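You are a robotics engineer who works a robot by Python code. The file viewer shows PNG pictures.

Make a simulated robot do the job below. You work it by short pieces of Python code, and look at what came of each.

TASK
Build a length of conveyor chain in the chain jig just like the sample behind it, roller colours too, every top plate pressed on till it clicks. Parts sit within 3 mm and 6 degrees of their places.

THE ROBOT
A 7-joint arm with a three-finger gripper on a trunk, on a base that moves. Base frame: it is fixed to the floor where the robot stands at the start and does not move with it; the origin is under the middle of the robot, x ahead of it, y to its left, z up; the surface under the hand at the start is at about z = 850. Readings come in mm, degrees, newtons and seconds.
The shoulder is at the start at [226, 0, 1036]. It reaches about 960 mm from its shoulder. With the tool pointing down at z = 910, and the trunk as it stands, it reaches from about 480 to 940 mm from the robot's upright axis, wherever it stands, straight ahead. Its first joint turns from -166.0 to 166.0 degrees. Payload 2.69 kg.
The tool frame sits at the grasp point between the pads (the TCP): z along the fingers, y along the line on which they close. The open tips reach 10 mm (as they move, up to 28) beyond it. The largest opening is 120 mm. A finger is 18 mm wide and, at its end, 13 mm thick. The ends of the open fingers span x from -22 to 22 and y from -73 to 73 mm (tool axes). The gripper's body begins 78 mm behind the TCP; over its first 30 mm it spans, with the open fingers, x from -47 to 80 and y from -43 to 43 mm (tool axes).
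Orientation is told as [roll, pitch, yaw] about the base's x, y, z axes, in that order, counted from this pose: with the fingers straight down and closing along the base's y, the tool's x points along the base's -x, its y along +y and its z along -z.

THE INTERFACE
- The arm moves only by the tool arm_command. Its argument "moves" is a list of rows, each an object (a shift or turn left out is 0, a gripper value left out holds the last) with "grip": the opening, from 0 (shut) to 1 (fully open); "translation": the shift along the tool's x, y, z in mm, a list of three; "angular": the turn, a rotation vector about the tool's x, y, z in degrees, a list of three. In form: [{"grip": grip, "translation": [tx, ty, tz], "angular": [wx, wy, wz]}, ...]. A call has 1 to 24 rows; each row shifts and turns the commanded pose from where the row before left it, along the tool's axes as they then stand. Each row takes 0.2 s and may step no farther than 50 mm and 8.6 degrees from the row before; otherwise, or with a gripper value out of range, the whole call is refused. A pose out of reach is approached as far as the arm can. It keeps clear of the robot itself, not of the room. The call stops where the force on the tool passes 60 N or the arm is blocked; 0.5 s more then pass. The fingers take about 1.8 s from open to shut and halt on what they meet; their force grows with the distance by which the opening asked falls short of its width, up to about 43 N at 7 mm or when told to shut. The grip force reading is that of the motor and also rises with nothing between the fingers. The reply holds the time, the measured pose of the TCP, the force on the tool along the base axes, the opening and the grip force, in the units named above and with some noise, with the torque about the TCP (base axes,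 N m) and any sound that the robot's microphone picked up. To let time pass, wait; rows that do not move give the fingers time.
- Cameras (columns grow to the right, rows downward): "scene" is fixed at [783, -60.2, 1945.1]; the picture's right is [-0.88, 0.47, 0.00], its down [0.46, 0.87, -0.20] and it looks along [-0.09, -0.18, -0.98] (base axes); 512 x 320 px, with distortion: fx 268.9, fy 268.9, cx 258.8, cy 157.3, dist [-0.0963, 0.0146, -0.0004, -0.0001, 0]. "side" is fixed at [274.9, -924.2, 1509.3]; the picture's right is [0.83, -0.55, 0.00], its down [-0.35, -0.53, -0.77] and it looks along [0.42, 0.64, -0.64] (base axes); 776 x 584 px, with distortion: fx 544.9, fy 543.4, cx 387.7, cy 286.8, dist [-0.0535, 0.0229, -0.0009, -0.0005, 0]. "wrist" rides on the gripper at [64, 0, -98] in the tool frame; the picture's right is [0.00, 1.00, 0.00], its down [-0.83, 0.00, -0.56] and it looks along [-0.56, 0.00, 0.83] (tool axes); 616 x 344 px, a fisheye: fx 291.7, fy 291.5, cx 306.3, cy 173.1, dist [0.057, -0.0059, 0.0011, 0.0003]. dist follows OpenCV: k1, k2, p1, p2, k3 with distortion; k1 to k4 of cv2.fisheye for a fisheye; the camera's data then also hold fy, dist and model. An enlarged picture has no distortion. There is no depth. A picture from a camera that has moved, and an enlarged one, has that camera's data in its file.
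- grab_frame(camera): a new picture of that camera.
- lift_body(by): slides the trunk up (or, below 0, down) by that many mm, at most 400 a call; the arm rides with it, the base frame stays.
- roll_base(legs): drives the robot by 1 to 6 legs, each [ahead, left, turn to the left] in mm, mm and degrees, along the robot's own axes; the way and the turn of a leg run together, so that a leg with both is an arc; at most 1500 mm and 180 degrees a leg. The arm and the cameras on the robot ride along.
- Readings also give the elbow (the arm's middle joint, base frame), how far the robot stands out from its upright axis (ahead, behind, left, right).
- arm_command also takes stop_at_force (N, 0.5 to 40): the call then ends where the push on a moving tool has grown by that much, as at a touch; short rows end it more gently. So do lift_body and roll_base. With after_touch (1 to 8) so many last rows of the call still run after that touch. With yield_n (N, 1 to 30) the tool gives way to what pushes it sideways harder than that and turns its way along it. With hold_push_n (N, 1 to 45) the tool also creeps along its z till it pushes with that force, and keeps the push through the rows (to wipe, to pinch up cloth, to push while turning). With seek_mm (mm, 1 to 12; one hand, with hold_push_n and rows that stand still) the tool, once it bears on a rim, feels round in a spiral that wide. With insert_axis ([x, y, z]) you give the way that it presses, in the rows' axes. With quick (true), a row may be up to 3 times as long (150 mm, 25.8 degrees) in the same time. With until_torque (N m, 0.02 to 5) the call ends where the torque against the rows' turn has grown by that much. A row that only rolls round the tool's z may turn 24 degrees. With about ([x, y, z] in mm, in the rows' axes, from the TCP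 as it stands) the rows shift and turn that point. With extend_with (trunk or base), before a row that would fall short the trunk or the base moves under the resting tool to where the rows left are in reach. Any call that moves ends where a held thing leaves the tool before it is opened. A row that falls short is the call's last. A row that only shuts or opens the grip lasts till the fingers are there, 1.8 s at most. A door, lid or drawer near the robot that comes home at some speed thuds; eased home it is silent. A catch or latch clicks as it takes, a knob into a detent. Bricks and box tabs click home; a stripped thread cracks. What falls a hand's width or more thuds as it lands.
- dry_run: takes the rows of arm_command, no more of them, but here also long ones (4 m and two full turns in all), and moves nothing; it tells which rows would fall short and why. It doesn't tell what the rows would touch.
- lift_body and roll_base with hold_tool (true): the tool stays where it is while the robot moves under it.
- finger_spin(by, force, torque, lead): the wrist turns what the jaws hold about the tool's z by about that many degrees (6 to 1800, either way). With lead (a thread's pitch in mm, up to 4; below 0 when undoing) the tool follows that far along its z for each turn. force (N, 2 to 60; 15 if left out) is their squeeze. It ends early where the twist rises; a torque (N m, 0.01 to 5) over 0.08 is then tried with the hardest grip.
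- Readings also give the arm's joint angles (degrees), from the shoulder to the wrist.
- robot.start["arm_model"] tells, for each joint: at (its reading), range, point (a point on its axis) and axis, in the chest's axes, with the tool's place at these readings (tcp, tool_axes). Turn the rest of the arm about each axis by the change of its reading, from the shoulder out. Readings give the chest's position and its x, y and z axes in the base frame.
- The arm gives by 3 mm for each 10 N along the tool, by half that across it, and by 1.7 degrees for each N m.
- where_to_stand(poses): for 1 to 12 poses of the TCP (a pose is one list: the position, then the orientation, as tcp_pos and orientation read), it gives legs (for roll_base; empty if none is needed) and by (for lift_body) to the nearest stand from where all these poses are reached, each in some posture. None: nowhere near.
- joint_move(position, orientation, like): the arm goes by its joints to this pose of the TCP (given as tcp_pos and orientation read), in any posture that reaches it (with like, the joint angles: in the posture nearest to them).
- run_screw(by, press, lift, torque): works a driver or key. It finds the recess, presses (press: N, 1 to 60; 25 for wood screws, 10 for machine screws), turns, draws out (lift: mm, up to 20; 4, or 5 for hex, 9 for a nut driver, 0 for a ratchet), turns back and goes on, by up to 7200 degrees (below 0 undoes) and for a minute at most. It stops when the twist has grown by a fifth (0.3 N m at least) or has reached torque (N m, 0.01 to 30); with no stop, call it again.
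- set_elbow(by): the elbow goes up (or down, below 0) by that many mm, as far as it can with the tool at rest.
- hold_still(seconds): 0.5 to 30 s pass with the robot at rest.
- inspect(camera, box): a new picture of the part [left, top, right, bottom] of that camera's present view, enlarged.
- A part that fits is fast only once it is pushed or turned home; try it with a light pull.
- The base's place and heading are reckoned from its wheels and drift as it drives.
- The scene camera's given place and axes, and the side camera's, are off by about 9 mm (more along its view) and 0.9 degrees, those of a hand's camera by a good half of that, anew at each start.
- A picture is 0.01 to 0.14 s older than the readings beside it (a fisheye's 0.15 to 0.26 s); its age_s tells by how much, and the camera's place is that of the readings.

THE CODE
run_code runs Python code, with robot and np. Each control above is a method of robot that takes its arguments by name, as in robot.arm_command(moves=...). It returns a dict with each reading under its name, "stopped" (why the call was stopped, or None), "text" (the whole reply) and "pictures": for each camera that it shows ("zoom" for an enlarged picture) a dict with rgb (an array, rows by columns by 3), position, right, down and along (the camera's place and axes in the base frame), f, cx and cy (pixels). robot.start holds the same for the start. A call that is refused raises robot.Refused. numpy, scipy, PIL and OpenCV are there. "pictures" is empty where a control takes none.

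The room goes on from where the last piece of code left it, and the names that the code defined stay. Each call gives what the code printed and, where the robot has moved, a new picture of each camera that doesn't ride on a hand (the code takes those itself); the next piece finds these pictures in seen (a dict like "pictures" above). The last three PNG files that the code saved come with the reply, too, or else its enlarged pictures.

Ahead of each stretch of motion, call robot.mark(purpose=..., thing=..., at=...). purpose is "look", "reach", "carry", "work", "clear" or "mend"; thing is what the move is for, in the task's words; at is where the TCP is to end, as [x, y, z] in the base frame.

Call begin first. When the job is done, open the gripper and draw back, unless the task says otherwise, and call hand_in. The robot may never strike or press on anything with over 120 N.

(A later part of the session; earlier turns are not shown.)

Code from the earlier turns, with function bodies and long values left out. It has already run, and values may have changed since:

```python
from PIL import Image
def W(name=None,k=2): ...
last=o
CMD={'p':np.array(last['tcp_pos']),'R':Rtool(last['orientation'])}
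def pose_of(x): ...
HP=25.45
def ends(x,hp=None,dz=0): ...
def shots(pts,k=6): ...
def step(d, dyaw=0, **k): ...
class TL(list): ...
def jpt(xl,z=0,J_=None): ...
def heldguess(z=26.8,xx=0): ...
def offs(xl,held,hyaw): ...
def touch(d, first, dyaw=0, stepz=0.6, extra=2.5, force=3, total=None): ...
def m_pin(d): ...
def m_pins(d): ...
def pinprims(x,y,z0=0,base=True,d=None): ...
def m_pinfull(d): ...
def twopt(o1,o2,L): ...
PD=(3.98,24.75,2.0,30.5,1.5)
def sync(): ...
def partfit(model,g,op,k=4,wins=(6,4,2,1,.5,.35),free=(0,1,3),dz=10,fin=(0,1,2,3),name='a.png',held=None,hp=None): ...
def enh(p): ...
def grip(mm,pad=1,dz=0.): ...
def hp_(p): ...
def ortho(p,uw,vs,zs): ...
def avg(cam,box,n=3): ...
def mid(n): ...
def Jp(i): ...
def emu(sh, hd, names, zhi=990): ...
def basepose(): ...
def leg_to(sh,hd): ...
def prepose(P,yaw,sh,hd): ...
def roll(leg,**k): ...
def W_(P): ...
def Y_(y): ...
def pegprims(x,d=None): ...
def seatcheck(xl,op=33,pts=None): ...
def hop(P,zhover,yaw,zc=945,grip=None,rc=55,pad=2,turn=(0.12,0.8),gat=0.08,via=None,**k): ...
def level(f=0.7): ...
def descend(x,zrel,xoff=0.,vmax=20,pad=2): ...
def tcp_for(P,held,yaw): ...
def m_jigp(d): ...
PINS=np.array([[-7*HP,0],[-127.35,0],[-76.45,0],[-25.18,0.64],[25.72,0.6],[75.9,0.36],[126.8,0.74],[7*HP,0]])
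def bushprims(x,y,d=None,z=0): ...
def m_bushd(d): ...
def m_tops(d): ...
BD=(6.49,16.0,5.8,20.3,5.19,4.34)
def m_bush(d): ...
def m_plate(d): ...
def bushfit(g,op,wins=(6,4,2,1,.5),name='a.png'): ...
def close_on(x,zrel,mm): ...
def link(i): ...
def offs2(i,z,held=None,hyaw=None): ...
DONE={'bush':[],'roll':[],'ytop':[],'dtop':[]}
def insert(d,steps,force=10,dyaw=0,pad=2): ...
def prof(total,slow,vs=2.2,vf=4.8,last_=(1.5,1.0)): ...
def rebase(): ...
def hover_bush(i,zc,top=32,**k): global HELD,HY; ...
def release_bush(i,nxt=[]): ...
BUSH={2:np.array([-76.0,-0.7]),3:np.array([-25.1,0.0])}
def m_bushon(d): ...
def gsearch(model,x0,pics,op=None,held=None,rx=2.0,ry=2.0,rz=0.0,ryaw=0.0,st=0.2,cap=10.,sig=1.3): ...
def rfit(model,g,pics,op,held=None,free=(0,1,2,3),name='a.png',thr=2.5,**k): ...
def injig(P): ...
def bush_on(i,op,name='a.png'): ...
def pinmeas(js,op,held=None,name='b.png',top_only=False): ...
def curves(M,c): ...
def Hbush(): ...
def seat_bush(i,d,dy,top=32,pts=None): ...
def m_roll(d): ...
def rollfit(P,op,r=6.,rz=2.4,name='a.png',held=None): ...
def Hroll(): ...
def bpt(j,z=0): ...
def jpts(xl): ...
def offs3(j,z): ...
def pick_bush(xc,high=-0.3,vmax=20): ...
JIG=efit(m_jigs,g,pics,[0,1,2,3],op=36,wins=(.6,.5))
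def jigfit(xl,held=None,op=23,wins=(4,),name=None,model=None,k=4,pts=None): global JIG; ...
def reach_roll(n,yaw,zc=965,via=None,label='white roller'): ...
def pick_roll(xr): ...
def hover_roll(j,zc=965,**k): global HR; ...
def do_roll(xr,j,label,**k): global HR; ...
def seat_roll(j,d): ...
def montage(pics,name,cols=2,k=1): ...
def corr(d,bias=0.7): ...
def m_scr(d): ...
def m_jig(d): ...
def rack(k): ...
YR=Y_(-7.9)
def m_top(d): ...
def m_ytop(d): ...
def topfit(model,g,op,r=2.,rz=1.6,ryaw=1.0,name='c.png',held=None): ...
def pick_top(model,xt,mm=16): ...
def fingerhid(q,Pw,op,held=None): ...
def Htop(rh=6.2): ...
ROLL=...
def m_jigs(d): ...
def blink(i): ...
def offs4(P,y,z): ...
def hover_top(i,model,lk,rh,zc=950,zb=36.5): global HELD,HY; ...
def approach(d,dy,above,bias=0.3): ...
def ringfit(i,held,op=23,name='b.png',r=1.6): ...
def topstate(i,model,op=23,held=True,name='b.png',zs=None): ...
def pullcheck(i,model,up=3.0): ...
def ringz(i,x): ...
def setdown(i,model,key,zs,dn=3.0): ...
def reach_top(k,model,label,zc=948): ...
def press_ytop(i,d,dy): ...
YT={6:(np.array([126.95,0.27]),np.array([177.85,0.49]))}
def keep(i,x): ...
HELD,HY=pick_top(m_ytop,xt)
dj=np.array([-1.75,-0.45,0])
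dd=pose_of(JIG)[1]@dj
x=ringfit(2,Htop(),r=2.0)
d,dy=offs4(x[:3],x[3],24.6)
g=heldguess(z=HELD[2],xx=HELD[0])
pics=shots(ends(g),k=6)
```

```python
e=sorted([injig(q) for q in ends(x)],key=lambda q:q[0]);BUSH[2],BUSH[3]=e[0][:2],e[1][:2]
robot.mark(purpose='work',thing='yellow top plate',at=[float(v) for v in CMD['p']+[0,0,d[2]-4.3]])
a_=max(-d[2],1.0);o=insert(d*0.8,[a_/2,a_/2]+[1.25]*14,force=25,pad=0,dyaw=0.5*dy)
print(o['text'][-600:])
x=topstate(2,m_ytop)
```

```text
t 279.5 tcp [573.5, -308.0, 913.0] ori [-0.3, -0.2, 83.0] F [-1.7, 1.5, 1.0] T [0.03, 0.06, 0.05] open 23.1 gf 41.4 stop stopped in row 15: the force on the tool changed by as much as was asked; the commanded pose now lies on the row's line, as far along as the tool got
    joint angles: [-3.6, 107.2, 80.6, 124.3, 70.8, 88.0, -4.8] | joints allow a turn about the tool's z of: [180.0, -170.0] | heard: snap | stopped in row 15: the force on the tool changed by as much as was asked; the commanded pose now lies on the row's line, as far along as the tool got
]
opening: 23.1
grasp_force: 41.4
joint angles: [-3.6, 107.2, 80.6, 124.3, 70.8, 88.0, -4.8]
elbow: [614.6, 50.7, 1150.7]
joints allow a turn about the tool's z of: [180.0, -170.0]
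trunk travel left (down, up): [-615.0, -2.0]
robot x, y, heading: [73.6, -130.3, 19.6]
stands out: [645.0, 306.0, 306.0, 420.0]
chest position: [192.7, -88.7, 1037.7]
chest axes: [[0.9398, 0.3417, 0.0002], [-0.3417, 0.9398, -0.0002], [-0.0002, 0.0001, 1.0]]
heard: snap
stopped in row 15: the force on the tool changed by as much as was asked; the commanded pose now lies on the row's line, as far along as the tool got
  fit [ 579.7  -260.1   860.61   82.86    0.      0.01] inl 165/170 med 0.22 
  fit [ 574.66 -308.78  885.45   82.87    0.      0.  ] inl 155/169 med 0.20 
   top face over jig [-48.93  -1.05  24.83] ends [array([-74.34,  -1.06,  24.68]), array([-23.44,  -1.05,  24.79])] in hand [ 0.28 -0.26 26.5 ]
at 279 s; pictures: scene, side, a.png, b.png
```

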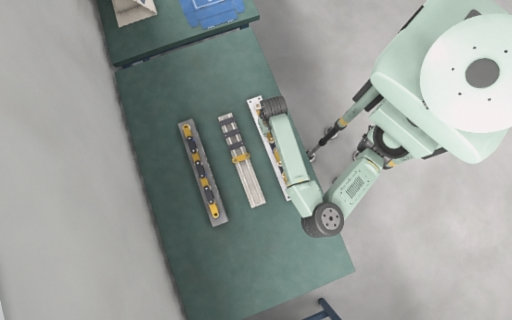

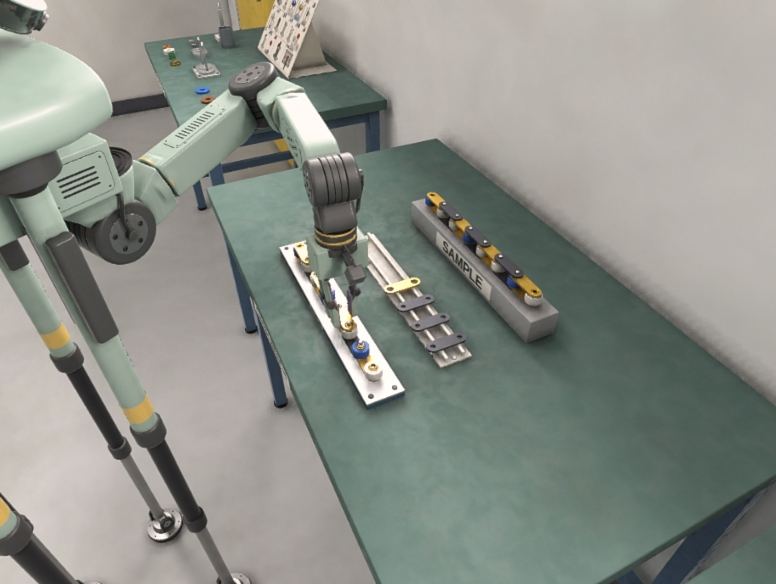

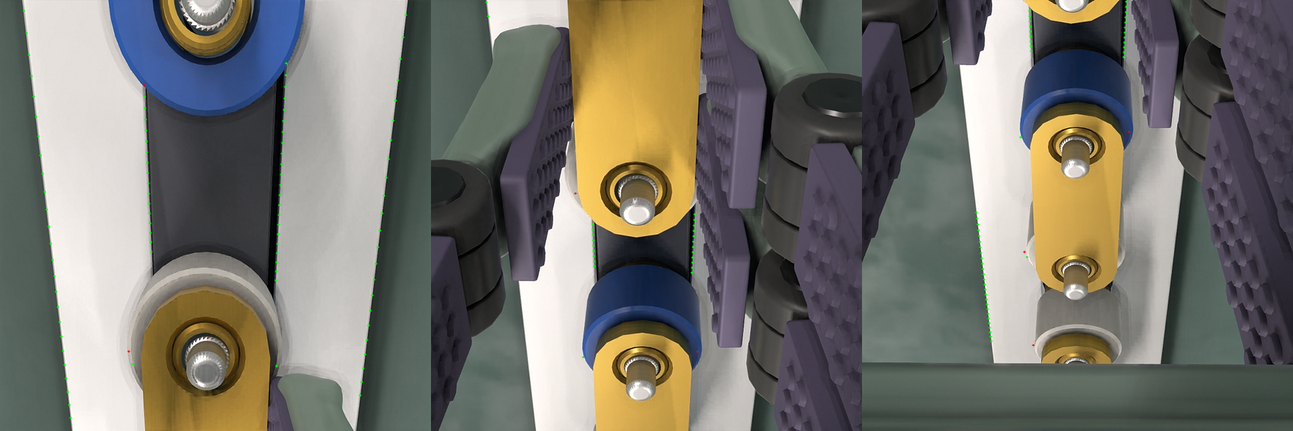

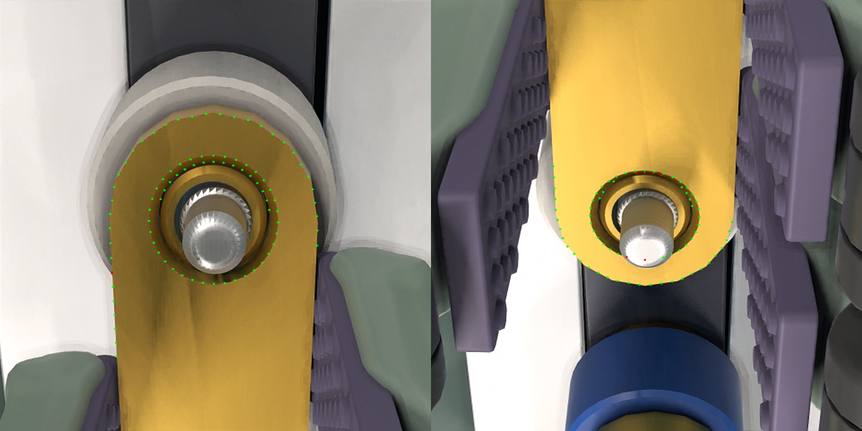

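```python
x=pullcheck(2,m_ytop);ringz(2,x)
```

```text
t 281.2 tcp [573.2, -308.6, 915.3] ori [-0.4, -0.1, 82.9] F [-0.3, 0.2, -1.5] T [-0.01, 0.02, 0.03] open 23.1 gf 41.2 stop None
    mean force: [-0.17, 0.42, -1.31] | joint angles: [-3.8, 107.4, 80.2, 124.4, 70.6, 88.1, -4.7] | joints allow a turn about the tool's z of: [180.0, -170.0]
  fit [ 578.3  -259.21  860.2    82.87    0.      0.02] inl 170/174 med 0.27 
  fit [ 573.38 -308.21  889.01   82.88    0.      0.  ] inl 157/169 med 0.19 
   top face over jig [-49.23  -1.19  28.79] ends [array([-74.66,  -1.19,  28.7 ]), array([-23.76,  -1.19,  28.77])] in hand [ 0.27 -0.27 26.52]
  fit [ 573.37 -308.22  888.93   82.88    0.      0.  ] inl 96/97 med 0.16 
   bush tops below the plate face by 0.08
at 281 s; pictures: scene, side, a.png, b.png, c.png
```

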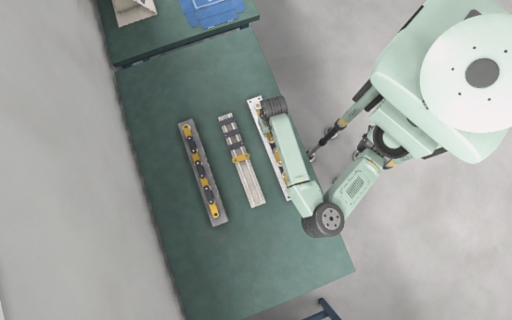

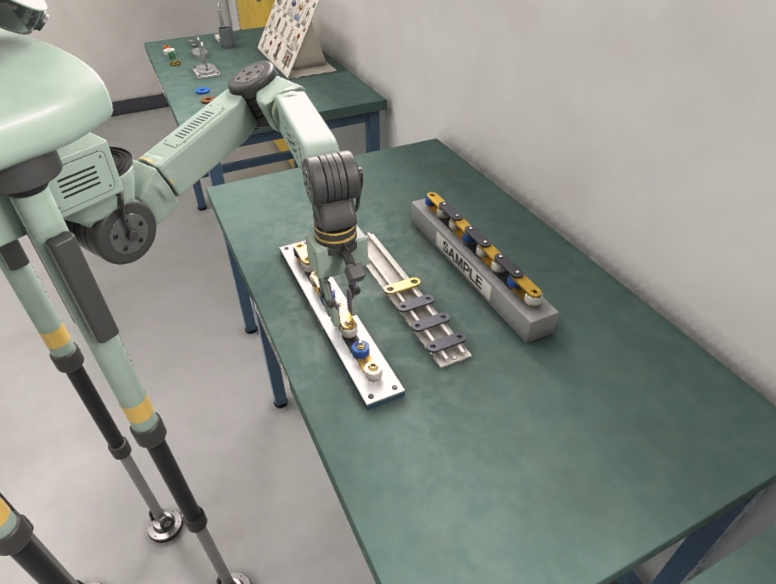

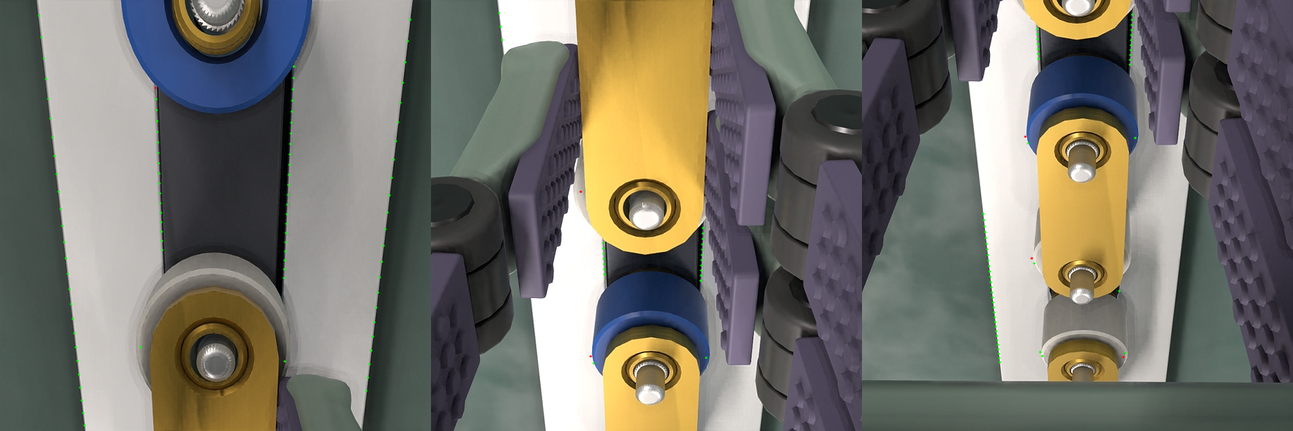

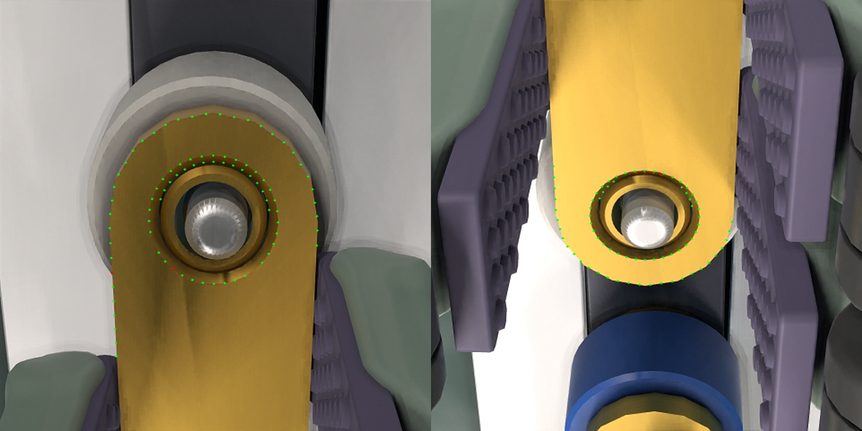

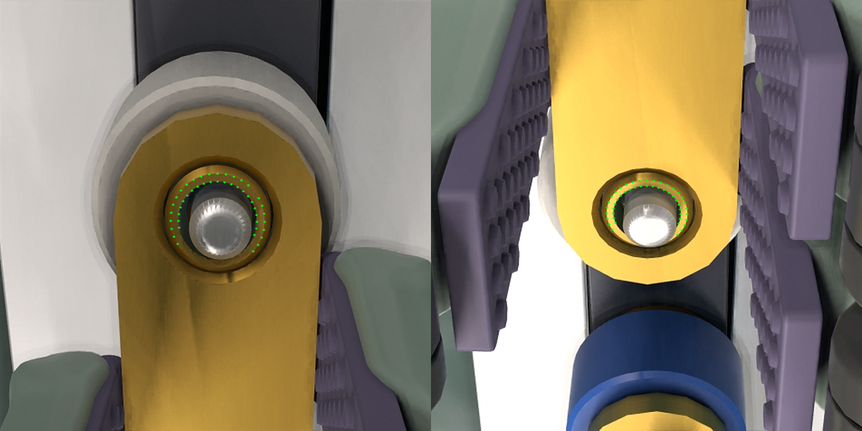

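```python
x=setdown(2,m_ytop,'ytop',24.8,dn=3.6);keep(2,x);print(YT)
```

```text
t 282.0 tcp [574.0, -307.5, 913.1] ori [-0.3, -0.3, 82.9] F [-2.7, 1.5, 0.9] T [0.01, 0.04, -0.01] open 23.1 gf 41.8 stop None
    joint angles: [-3.6, 107.2, 80.6, 124.3, 70.8, 88.0, -4.7] | joints allow a turn about the tool's z of: [180.0, -170.0]
t 282.9 tcp [575.0, -307.5, 912.1] ori [-0.4, -0.2, 83.4] F [-0.1, -0.8, -1.3] T [-0.01, 0.0, 0.04] open 36.5 gf 0.0 stop None
    mean force: [-0.52, 0.31, 0.02] | joint angles: [-3.6, 107.2, 80.7, 124.2, 70.8, 87.9, -5.0] | joints allow a turn about the tool's z of: [180.0, -170.0]
  fit [ 579.11 -259.59  861.55   82.96    0.     -0.02] inl 236/241 med 0.16 
  fit [ 574.17 -308.42  886.18   83.09    0.      0.  ] inl 192/219 med 0.15 
   top face over jig [-49.06  -1.09  24.65] ends [array([-74.52,  -1.14,  24.67]), array([-23.62,  -1.04,  24.6 ])] in hand [-0.28  0.96 26.65]
{6: (array([126.95,   0.27]), array([177.85,   0.49])), 4: (array([24.23,  0.38]), array([75.13,  0.21])), 2: (array([-74.51,  -1.14]), array([-23.61,  -1.03]))}
at 283 s; pictures: scene, side, a.png, c.png
```

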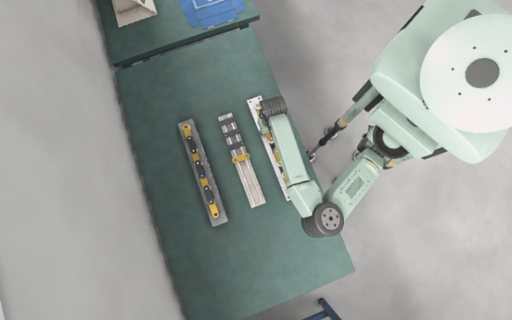

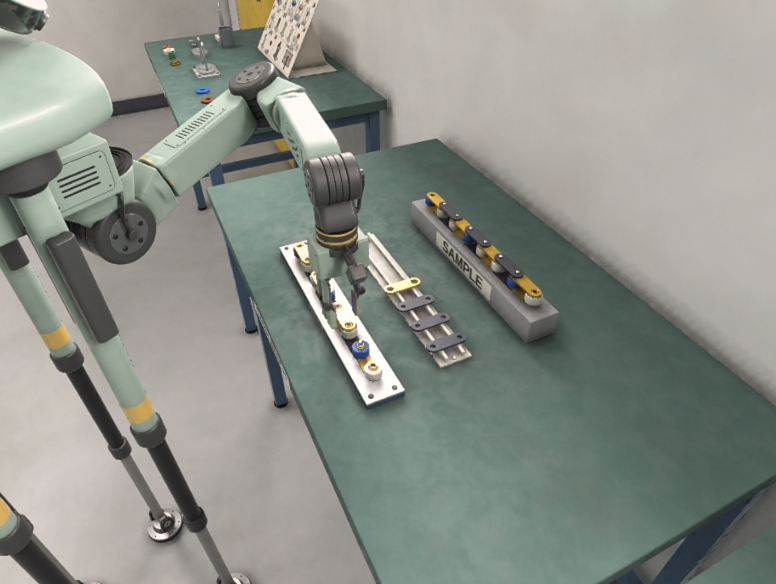

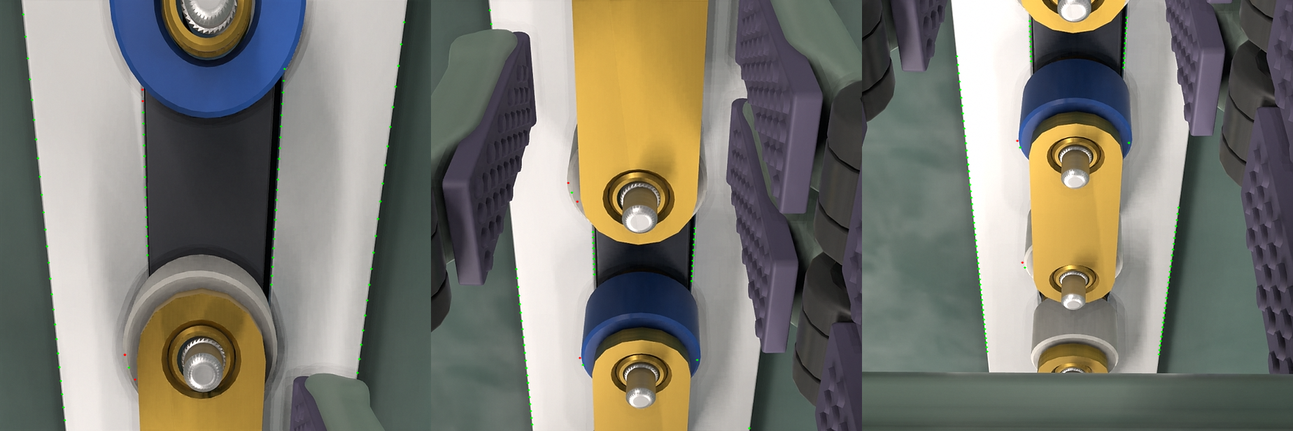

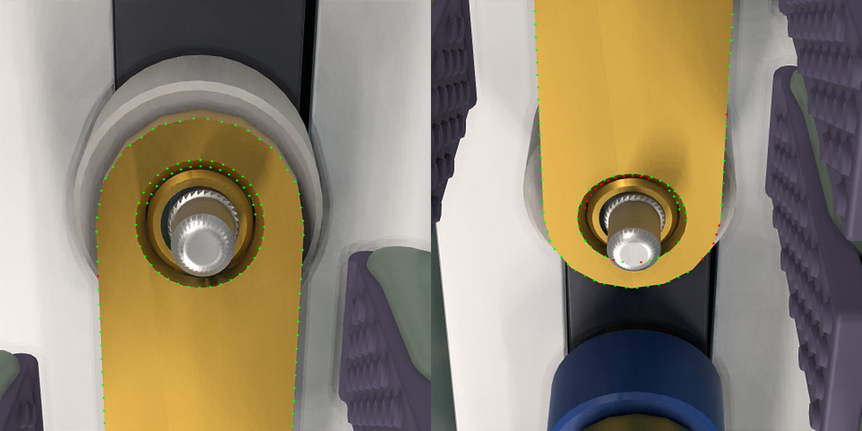

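```python
t,R=pose_of(JIG)
m=(YT[4][0]+YT[4][1])/2;P=t+R@[m[0]+1.5,m[1],24.7]
x4=rfit(m_ytop,[P[0],P[1],P[2],JIG[3],0,0],shots(ends([P[0],P[1],P[2],JIG[3],0,0])),36,free=(0,1,3),rx=2.6,ry=1.4,ryaw=1,name='b.png',thr=2)
print([injig(e) for e in ends(x4)])
print(PD,BD,ROLL)
```

```text
fit [ 585.45 -207.57  886.27   83.03    0.      0.  ] inl 354/377 med 0.29 
[array([26.97,  0.06, 24.71]), array([77.87,  0.12, 24.69])]
(3.98, 24.75, 2.0, 30.5, 1.5) (6.49, 16.0, 5.8, 20.3, 5.19, 4.34) {0: [-177.6, -0.7], 1: [-127.3, -0.9], 2: [-75.9, -1.4], 3: [-25.5, -1.4], 4: [25.8, -0.7], 5: [76.5, -0.9], 6: [126.9, 0.1], 7: [177.6, 0.1]}
at 283 s; pictures: b.png
```

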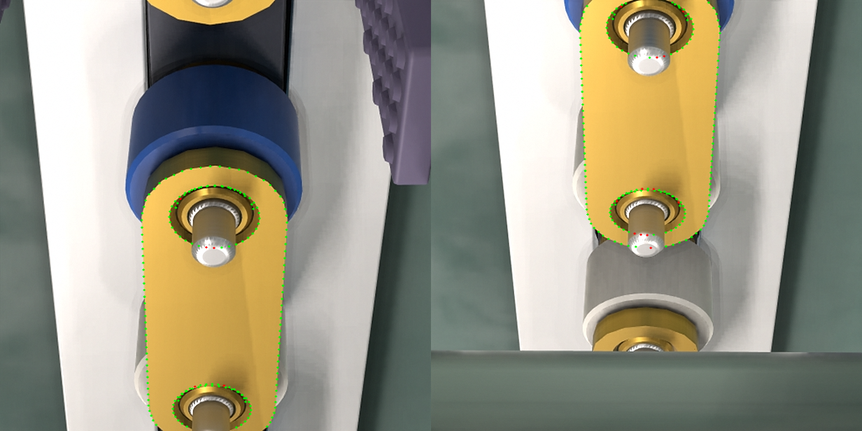

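```python
sh=1.7
JIG=np.array(JIG);JIG[:3]=jpt(sh)
YT[2]=(np.array([-76.2,-1.14]),np.array([-25.3,-1.03]));YT[4]=(np.array([25.27,0.06]),np.array([76.17,0.12]))
BUSH[2],BUSH[3]=YT[2];BUSH[4],BUSH[5]=YT[4]
print(m_ytop(None) if True else '')
def m_jigs(d):
    M=m_jig(d)
    for i in range(8): M.append(('solid',PINS[i][0],PINS[i][1],4.4,0,33 if 0<i<7 else 21))
    for i in DONE['bush']:
        M.append(('slab',(2*i-6)*HP,HP,12.9,-0.5,4.5))
        for j in(i,i+1): M.append(('solid',PINS[j][0],PINS[j][1],7.0,0,24.0))
    for j in DONE['roll']:
        M.append(('solid',ROLL[j][0],ROLL[j][1],15.3,3.5,17.5))
        M.append(('circ',ROLL[j][0],ROLL[j][1],14.37,18.5,'far'))
    for i in DONE['ytop']:
        M.append(('slab',(2*i-6)*HP,HP,12.9,19.5,24.0))
        if i in YT:
            for e_ in YT[i]: M.append(('circ',e_[0],e_[1],RCY,24.75,'all'))
    for i in DONE['dtop']: M.append(('slab',(2*i-6)*HP,HP,12.9,24,31))
    return M
RCY=m_ytop(None)[1][3]
jigfit(-2*HP,op=36,wins=(2,))
```

```text
[('pocket', 0, 25.45, 11.52, -4, 0), ('circ', -25.45, 0, 7.12, 0, 'all'), ('circ', -25.45, 0, 6.22, -0.95, 'near'), ('circ', 25.45, 0, 7.12, 0, 'all'), ('circ', 25.45, 0, 6.22, -0.95, 'near')]
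  fit [ 579.32 -257.97  861.55   82.95    0.01   -0.01] inl 392/403 med 0.21
at 283 s; pictures: a.png
```

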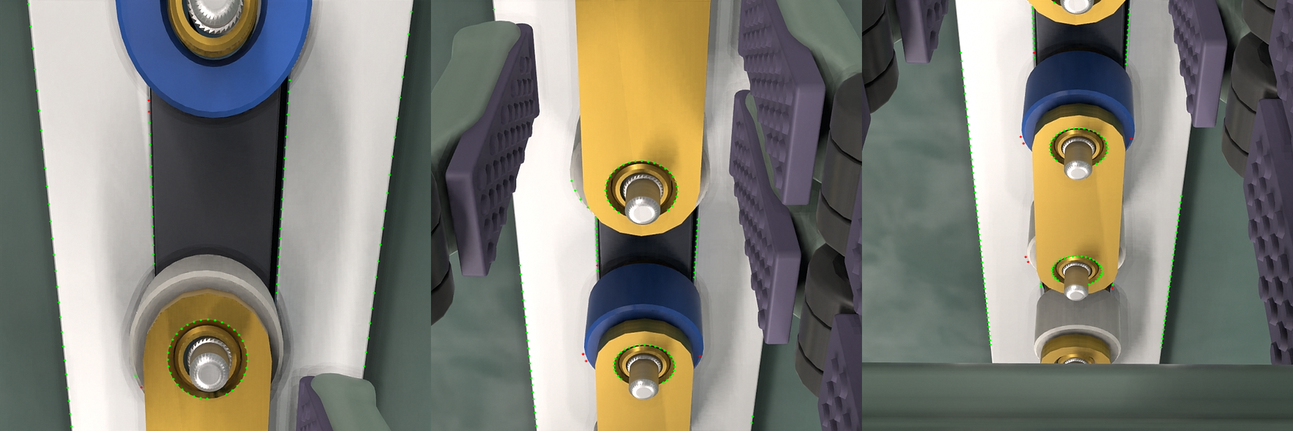

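```python
xt=reach_top(3,m_ytop,'yellow top plate')
```

```text
t 287.2 tcp [718.4, -276.4, 914.3] ori [-0.4, 0.0, -7.1] F [0.1, -0.2, -0.9] T [0.03, 0.01, 0.0] open 36.5 gf 0.2 stop None
    mean force: [-0.11, -0.22, 0.34] | joint angles: [-6.4, 100.4, 81.6, 104.4, 77.7, 95.0, 107.6] | joints allow a turn about the tool's z of: [60.0, -280.0]
    rows 21 meas-cmd [ 0.35 -0.63 -1.7 ] cam in tool [ 64.18  -1.63 -98.89]
  fit [ 718.66 -277.67  866.26   -6.97    0.      0.  ] inl 224/225 med 0.14 
   rel (array([-0.62,  0.34, 48.93]), np.float64(-0.292466297463875))
at 287 s; pictures: scene, side, b.png
```

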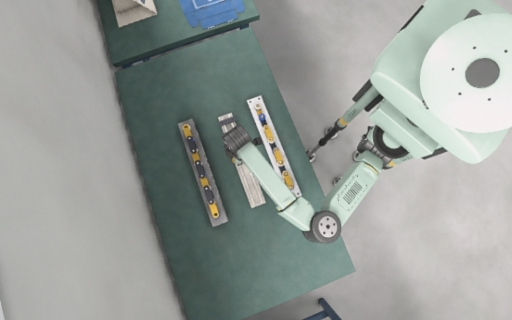

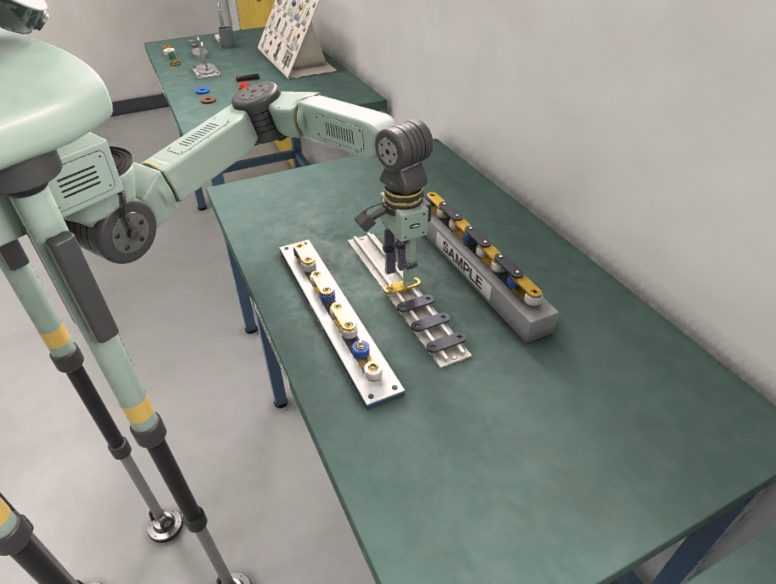

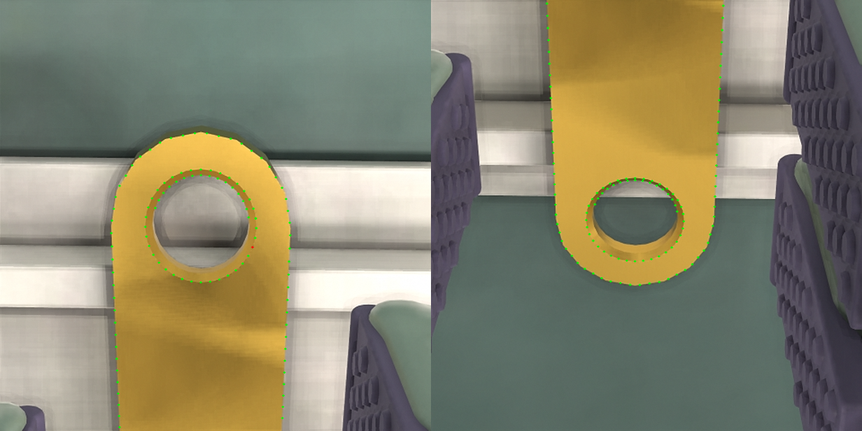

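```python
HELD,HY=pick_top(m_ytop,xt);print(HELD,HY)
P,y=blink(0);robot.mark(purpose='carry',thing='yellow top plate',at=[float(P[0]),float(P[1]),float(P[2]+24.6+31)])
hover_top(0,m_ytop,blink,6.2);d,dy=offs4(*blink(0),24.6)
```

```text
t 288.1 tcp [718.1, -275.2, 892.5] ori [-0.4, 0.0, -7.1] F [0.9, -0.9, -0.1] T [-0.02, -0.01, -0.02] open 36.5 gf 0.1 stop None
    mean force: [0.4, -0.27, -0.3] | joint angles: [-6.5, 99.0, 83.6, 105.1, 79.6, 93.4, 107.5] | joints allow a turn about the tool's z of: [60.0, -280.0]
    rows 4 meas-cmd [-0.55  0.67 -1.57] cam in tool [ 63.87  -1.69 -98.99]
  fit [ 717.74 -275.94  864.94   -7.08    0.      0.  ] inl 216/218 med 0.14 
   rel (array([ 0.45,  0.47, 28.59]), np.float64(-0.3532542142488637))
t 289.4 tcp [719.6, -274.5, 891.5] ori [-0.4, -0.1, -7.1] F [0.2, 0.3, 2.3] T [-0.01, 0.04, -0.02] open 23.1 gf 41.7 stop None
    mean force: [0.08, 0.8, 2.59] | joint angles: [-6.6, 98.9, 83.7, 105.2, 79.7, 93.4, 107.5] | joints allow a turn about the tool's z of: [60.0, -280.0]
  fit [ 718.41 -275.07  866.08   -6.95    0.      0.  ] inl 167/169 med 0.15 
   rel (array([ 0.04, -0.25, 26.76]), np.float64(-0.26392705491107904))
[ 0.04 -0.25 26.76] -0.26392705491107904
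t 293.7 tcp [561.5, -409.0, 928.7] ori [0.1, 0.4, 82.8] F [-0.2, 0.2, -0.2] T [0.01, -0.01, -0.02] open 23.1 gf 41.5 stop None
    mean force: [-0.21, -0.09, 0.0] | joint angles: [13.8, 108.9, 83.7, 110.9, 70.1, 88.6, -8.4] | joints allow a turn about the tool's z of: [180.0, -170.0]
    rows 21 meas-cmd [ 0.54  0.59 -0.3 ] cam in tool [ 66.69   0.81 -99.04]
  fit [ 577.78 -258.52  862.88   82.94   -0.01    0.01] inl 333/336 med 0.31 
  fit [ 560.44 -411.45  902.8    82.81    0.      0.  ] inl 159/169 med 0.29 
   rel (array([-0.08, -0.28, 27.08]), np.float64(-0.23199433275779313))
   moved in hand [-0.12 -0.03  0.31]
   target - held (jig axes) [  1.27   0.9  -11.39] dyaw -0.41
at 294 s; pictures: scene, side, a.png, b.png
```

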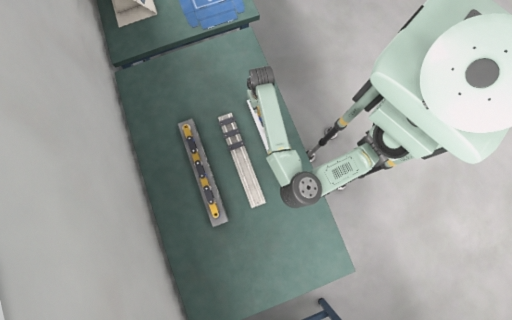

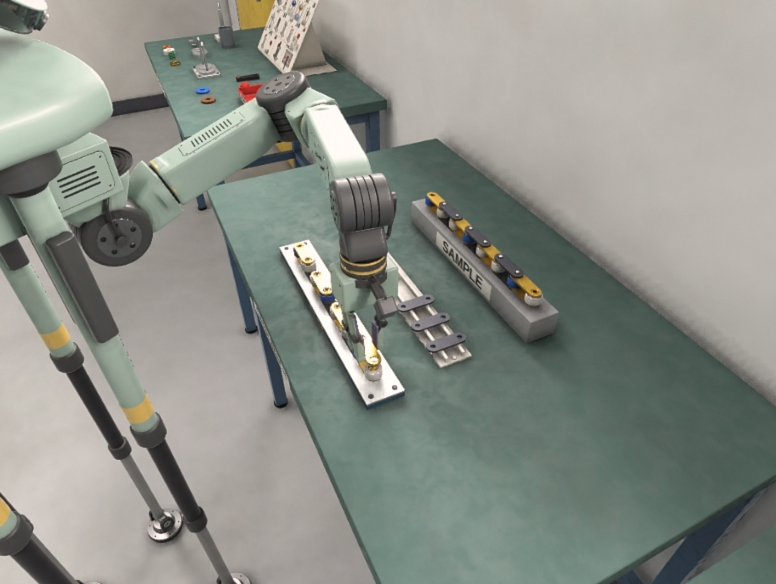

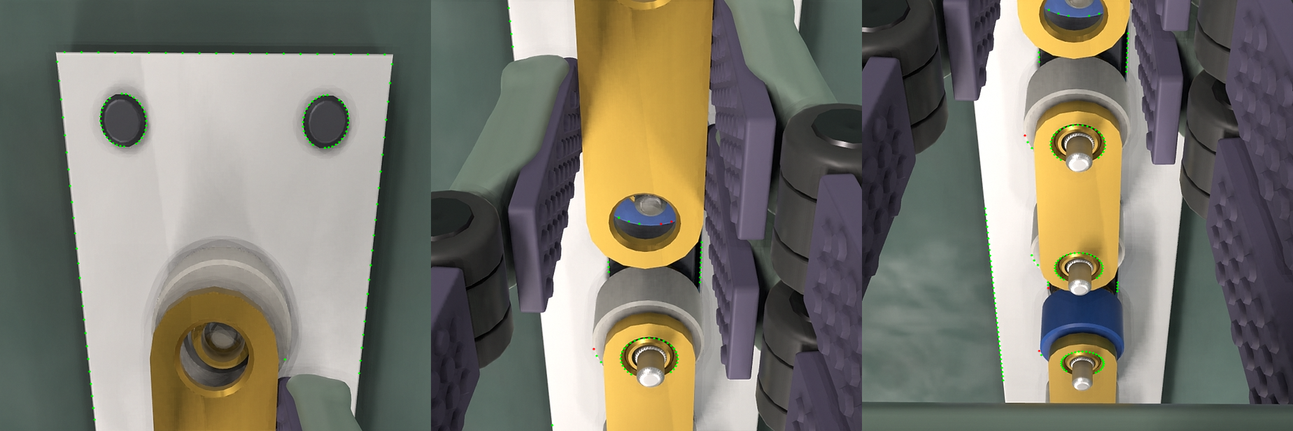

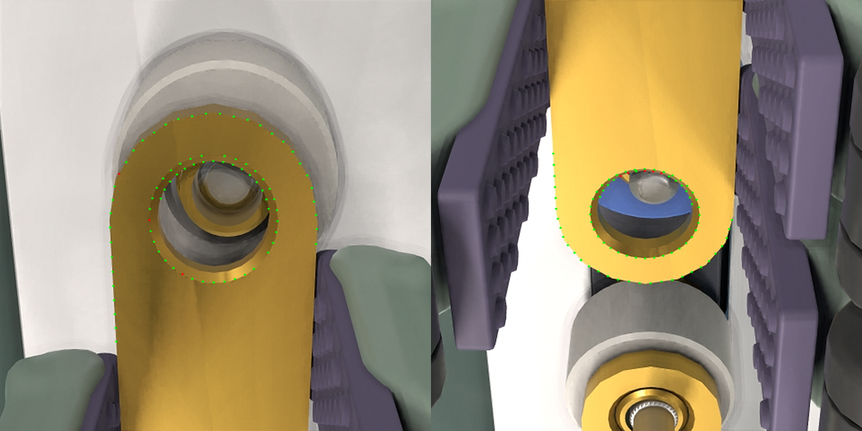

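```python
x=press_ytop(0,d,dy)
```

```text
t 295.2 tcp [560.2, -409.4, 918.4] ori [0.1, 0.4, 82.8] F [1.1, 0.8, 0.1] T [-0.01, 0.02, 0.03] open 23.1 gf 41.1 stop None
    mean force: [-0.24, -0.03, -0.65] | joint angles: [13.8, 108.3, 84.6, 111.6, 71.0, 87.7, -8.8] | joints allow a turn about the tool's z of: [180.0, -170.0]
    rows 7 meas-cmd [ 0.25 -0.85 -0.2 ] cam in tool [ 64.38  -0.72 -98.55]
  fit [ 578.81 -257.24  861.72   82.91    0.      0.02] inl 319/319 med 0.29 
   target - held (jig axes) [ 0.97  0.29 -1.71] dyaw -0.40
  fit [ 560.5  -408.96  861.77   82.06    0.      0.  ] inl 79/90 med 0.19 
   bushes [array([-178.26,   -0.2 ,   -0.01]), array([-127.37,   -0.95,    0.01])] were [-178.23   -0.39] [-127.3   -0.9]
   target - held (jig axes) [ 0.92  0.37 -1.71] dyaw -0.68
t 299.0 tcp [560.0, -409.3, 913.8] ori [-0.2, 0.3, 82.1] F [-0.3, -0.8, -1.3] T [-0.01, -0.03, -0.01] open 23.1 gf 41.7 stop stopped in row 16: the force on the tool changed by as much as was asked; the commanded pose now lies on the row's line, as far along as the tool got
    joint angles: [13.8, 108.2, 85.1, 112.3, 71.7, 87.3, -8.7] | joints allow a turn about the tool's z of: [180.0, -170.0] | heard: snap | stopped in row 16: the force on the tool changed by as much as was asked; the commanded pose now lies on the row's line, as far along as the tool got
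  fit [ 577.91 -257.1   861.4    82.88   -0.02    0.06] inl 311/314 med 0.33 
  fit [ 559.28 -408.74  886.61   82.12    0.      0.  ] inl 154/169 med 0.15 
   top face over jig [-152.81   -0.31   25.04] ends [array([-178.27,    0.03,   25.06]), array([-127.37,   -0.65,   25.08])] in hand [ 0.06 -0.27 26.64]
t 300.1 tcp [560.8, -408.6, 917.8] ori [0.3, -0.1, 82.2] F [1.3, 0.1, -2.0] T [0.0, -0.03, -0.02] open 23.1 gf 41.8 stop None
    mean force: [-0.2, -0.26, -1.19] | joint angles: [13.9, 108.2, 84.9, 111.6, 71.0, 87.9, -8.2] | joints allow a turn about the tool's z of: [180.0, -170.0]
  fit [ 579.93 -258.15  860.8    82.87   -0.01    0.03] inl 322/326 med 0.32 
  fit [ 561.51 -410.03  890.     82.16    0.      0.  ] inl 158/170 med 0.23 
   top face over jig [-153.02   -0.57   29.11] ends [array([-178.41,   -0.26,   28.88]), array([-127.51,   -0.89,   29.05])] in hand [ 0.12 -0.26 26.47]
  fit [ 561.44 -410.03  889.9    82.16    0.      0.  ] inl 95/121 med 0.42 
   bush tops below the plate face by 0.10
at 300 s; pictures: scene, side, a.png, b.png, c.png
```

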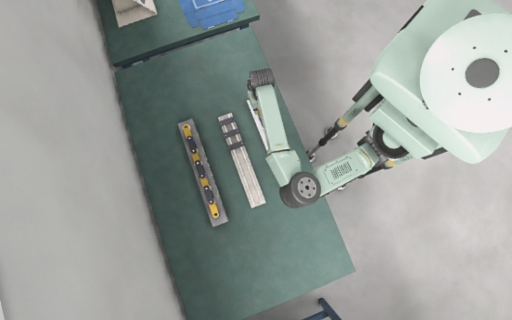

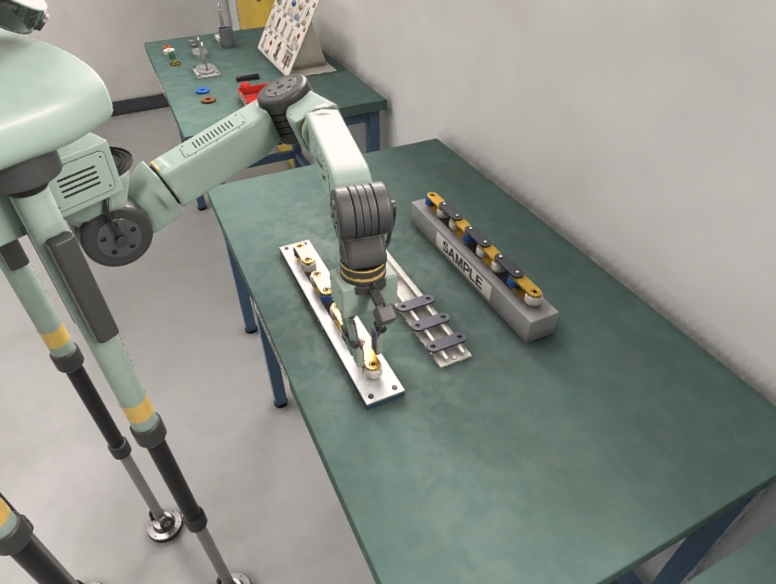

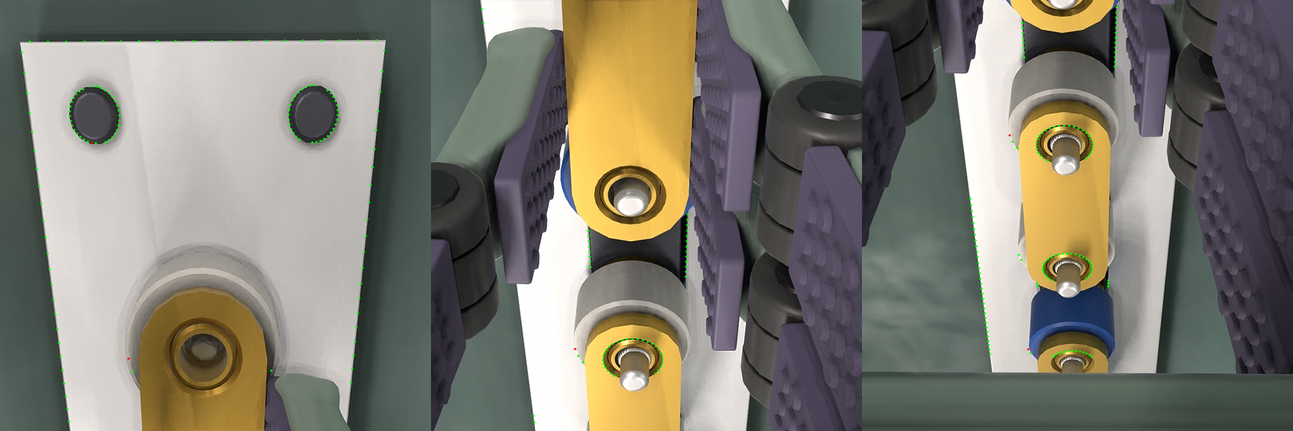

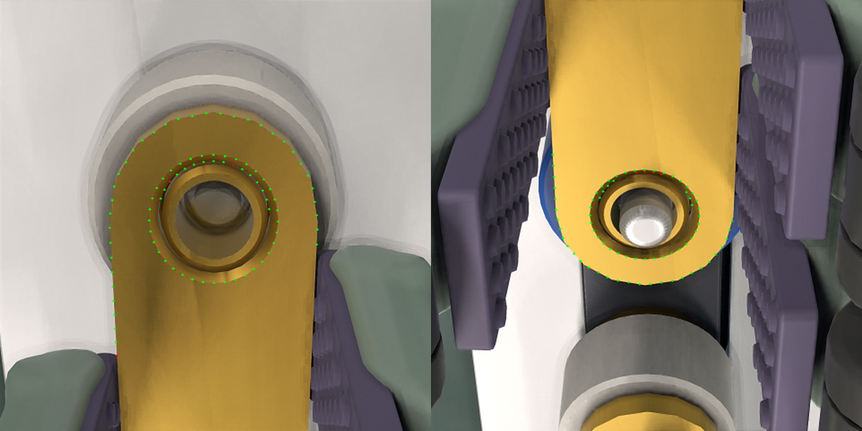

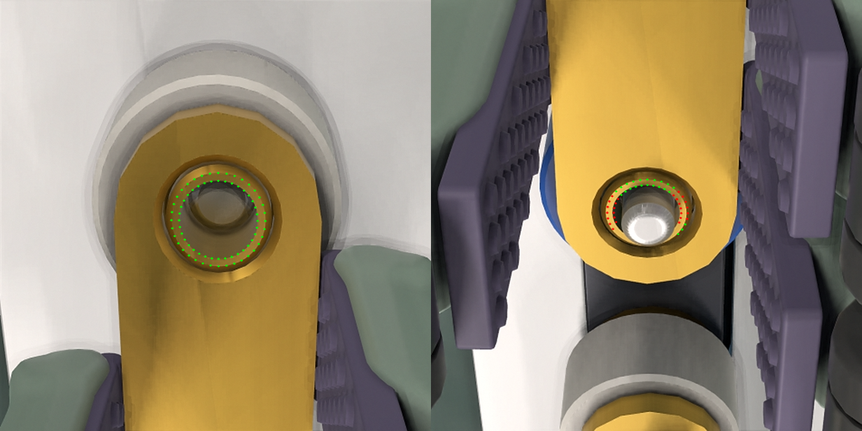

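```python
x=setdown(0,m_ytop,'ytop',24.8,dn=3.6);keep(0,x);print(YT)
pinmeas([1,2,3],36,top_only=True)
```

```text
t 300.8 tcp [560.9, -410.5, 913.7] ori [0.3, -0.1, 82.2] F [0.0, -0.4, -1.3] T [-0.02, 0.04, 0.02] open 23.1 gf 41.6 stop None
    joint angles: [13.9, 108.1, 85.1, 111.7, 71.3, 87.7, -8.3] | joints allow a turn about the tool's z of: [180.0, -170.0]
t 301.8 tcp [560.9, -410.5, 913.8] ori [0.3, -0.1, 82.2] F [-0.5, 0.0, -0.1] T [-0.02, 0.03, -0.06] open 36.3 gf 0.2 stop None
    mean force: [0.22, -0.2, -0.09] | joint angles: [13.9, 108.1, 85.1, 111.7, 71.3, 87.7, -8.3] | joints allow a turn about the tool's z of: [180.0, -170.0]
  fit [ 579.54 -258.25  861.26   82.91    0.01    0.04] inl 378/381 med 0.29 
  fit [ 560.9  -409.9   886.17   82.06    0.      0.  ] inl 209/219 med 0.16 
   top face over jig [-152.81   -0.22   24.8 ] ends [array([-178.29,    0.16,   24.93]), array([-127.4 ,   -0.59,   24.86])] in hand [-0.06  0.16 28.49]
{6: (array([126.95,   0.27]), array([177.85,   0.49])), 4: (array([25.27,  0.06]), array([76.17,  0.12])), 2: (array([-76.2 ,  -1.14]), array([-25.3 ,  -1.03])), 0: (array([-178.26,    0.16]), array([-127.36,   -0.6 ]))}
  fit [ 564.56 -384.58  861.35   82.91    0.      0.  ] inl 29/34 med 0.36 
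   pin 1 [-127.21   -0.73] was [-127.2   -0.5]
  fit [ 570.92 -334.07  861.31   82.91    0.      0.  ] inl 32/36 med 0.33 
   pin 2 [-76.3  -0.8] was [-76.3  -0.5]
  fit [ 577.16 -283.25  861.27   82.91    0.      0.  ] inl 35/36 med 0.53 
   pin 3 [-25.1   -0.73] was [-25.2  -0.5]
at 302 s; pictures: scene, side, a.png, c.png, b.png
```

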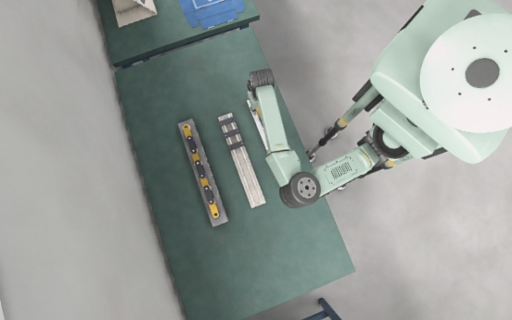

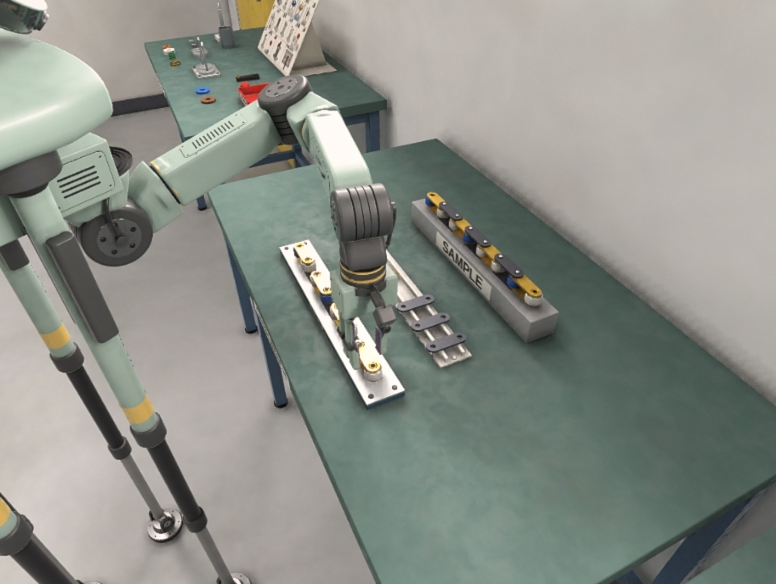

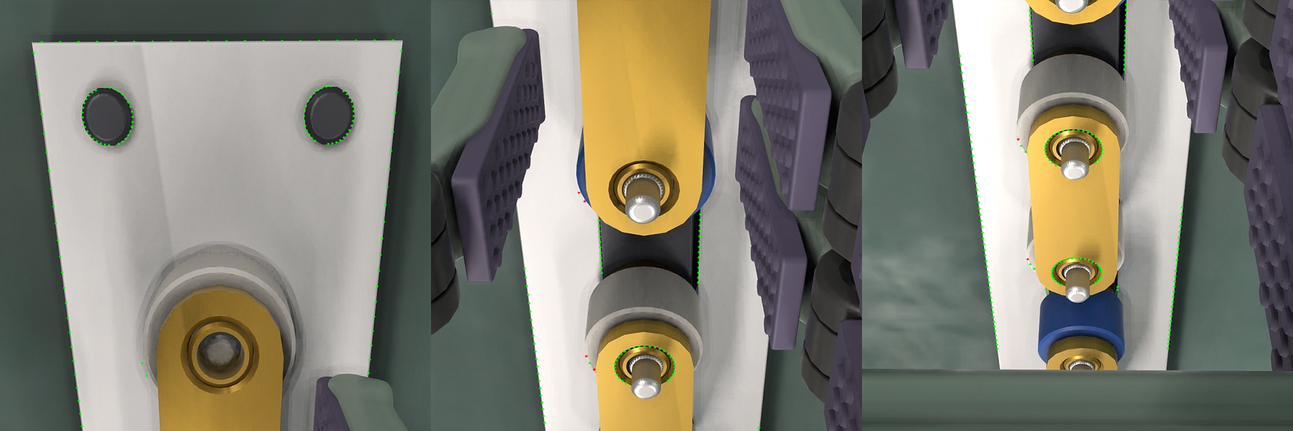

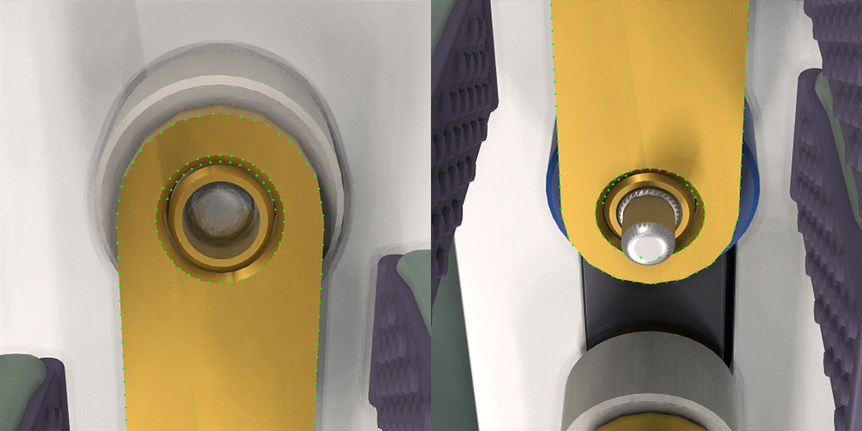

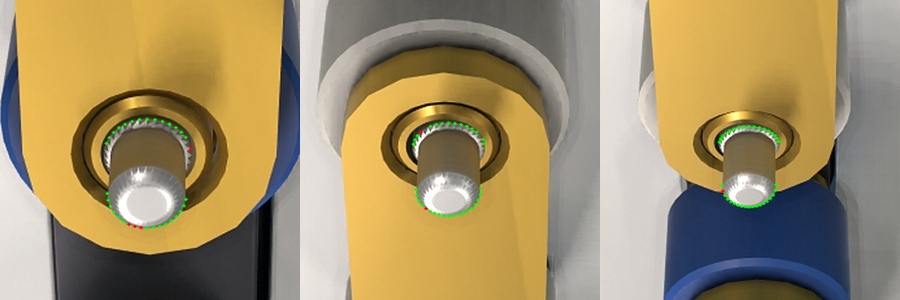

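```python
DD=[11.5,4.5,3.6,0.9]
m_dtop=lambda d:m_top(DD if d is None or not len(d) else d)
print([rack(k) for k in range(4)])
P=rack(2);robot.mark(purpose='reach',thing='dark top plate',at=[float(P[0]),float(P[1]),893.])
hop(P,916,YR,zc=948,grip=36,pad=3)
g=[P[0],P[1],866.3,YR,0,0]
pics=shots(ends(g));montage([p['rgb'] for p in pics],'a.png',cols=2)
W('c.png')
```

```text
[array([ 697.73, -440.23,  865.99]), array([ 704.58, -385.54,  865.95]), array([ 711.42, -330.84,  865.91]), array([ 718.26, -276.14,  865.86])]
t 306.1 tcp [711.8, -329.7, 915.1] ori [0.0, 0.5, -7.0] F [-0.1, 0.3, -0.6] T [0.0, -0.02, -0.01] open 36.3 gf 0.0 stop None
    mean force: [-0.18, -0.08, -0.08] | joint angles: [2.4, 99.7, 81.6, 98.8, 78.6, 96.9, 104.4] | joints allow a turn about the tool's z of: [60.0, -280.0]
    rows 21 meas-cmd [ 0.38  1.14 -0.9 ] cam in tool [ 64.42  -0.95 -98.84]
at 306 s; pictures: scene, side, a.png, c.png
```

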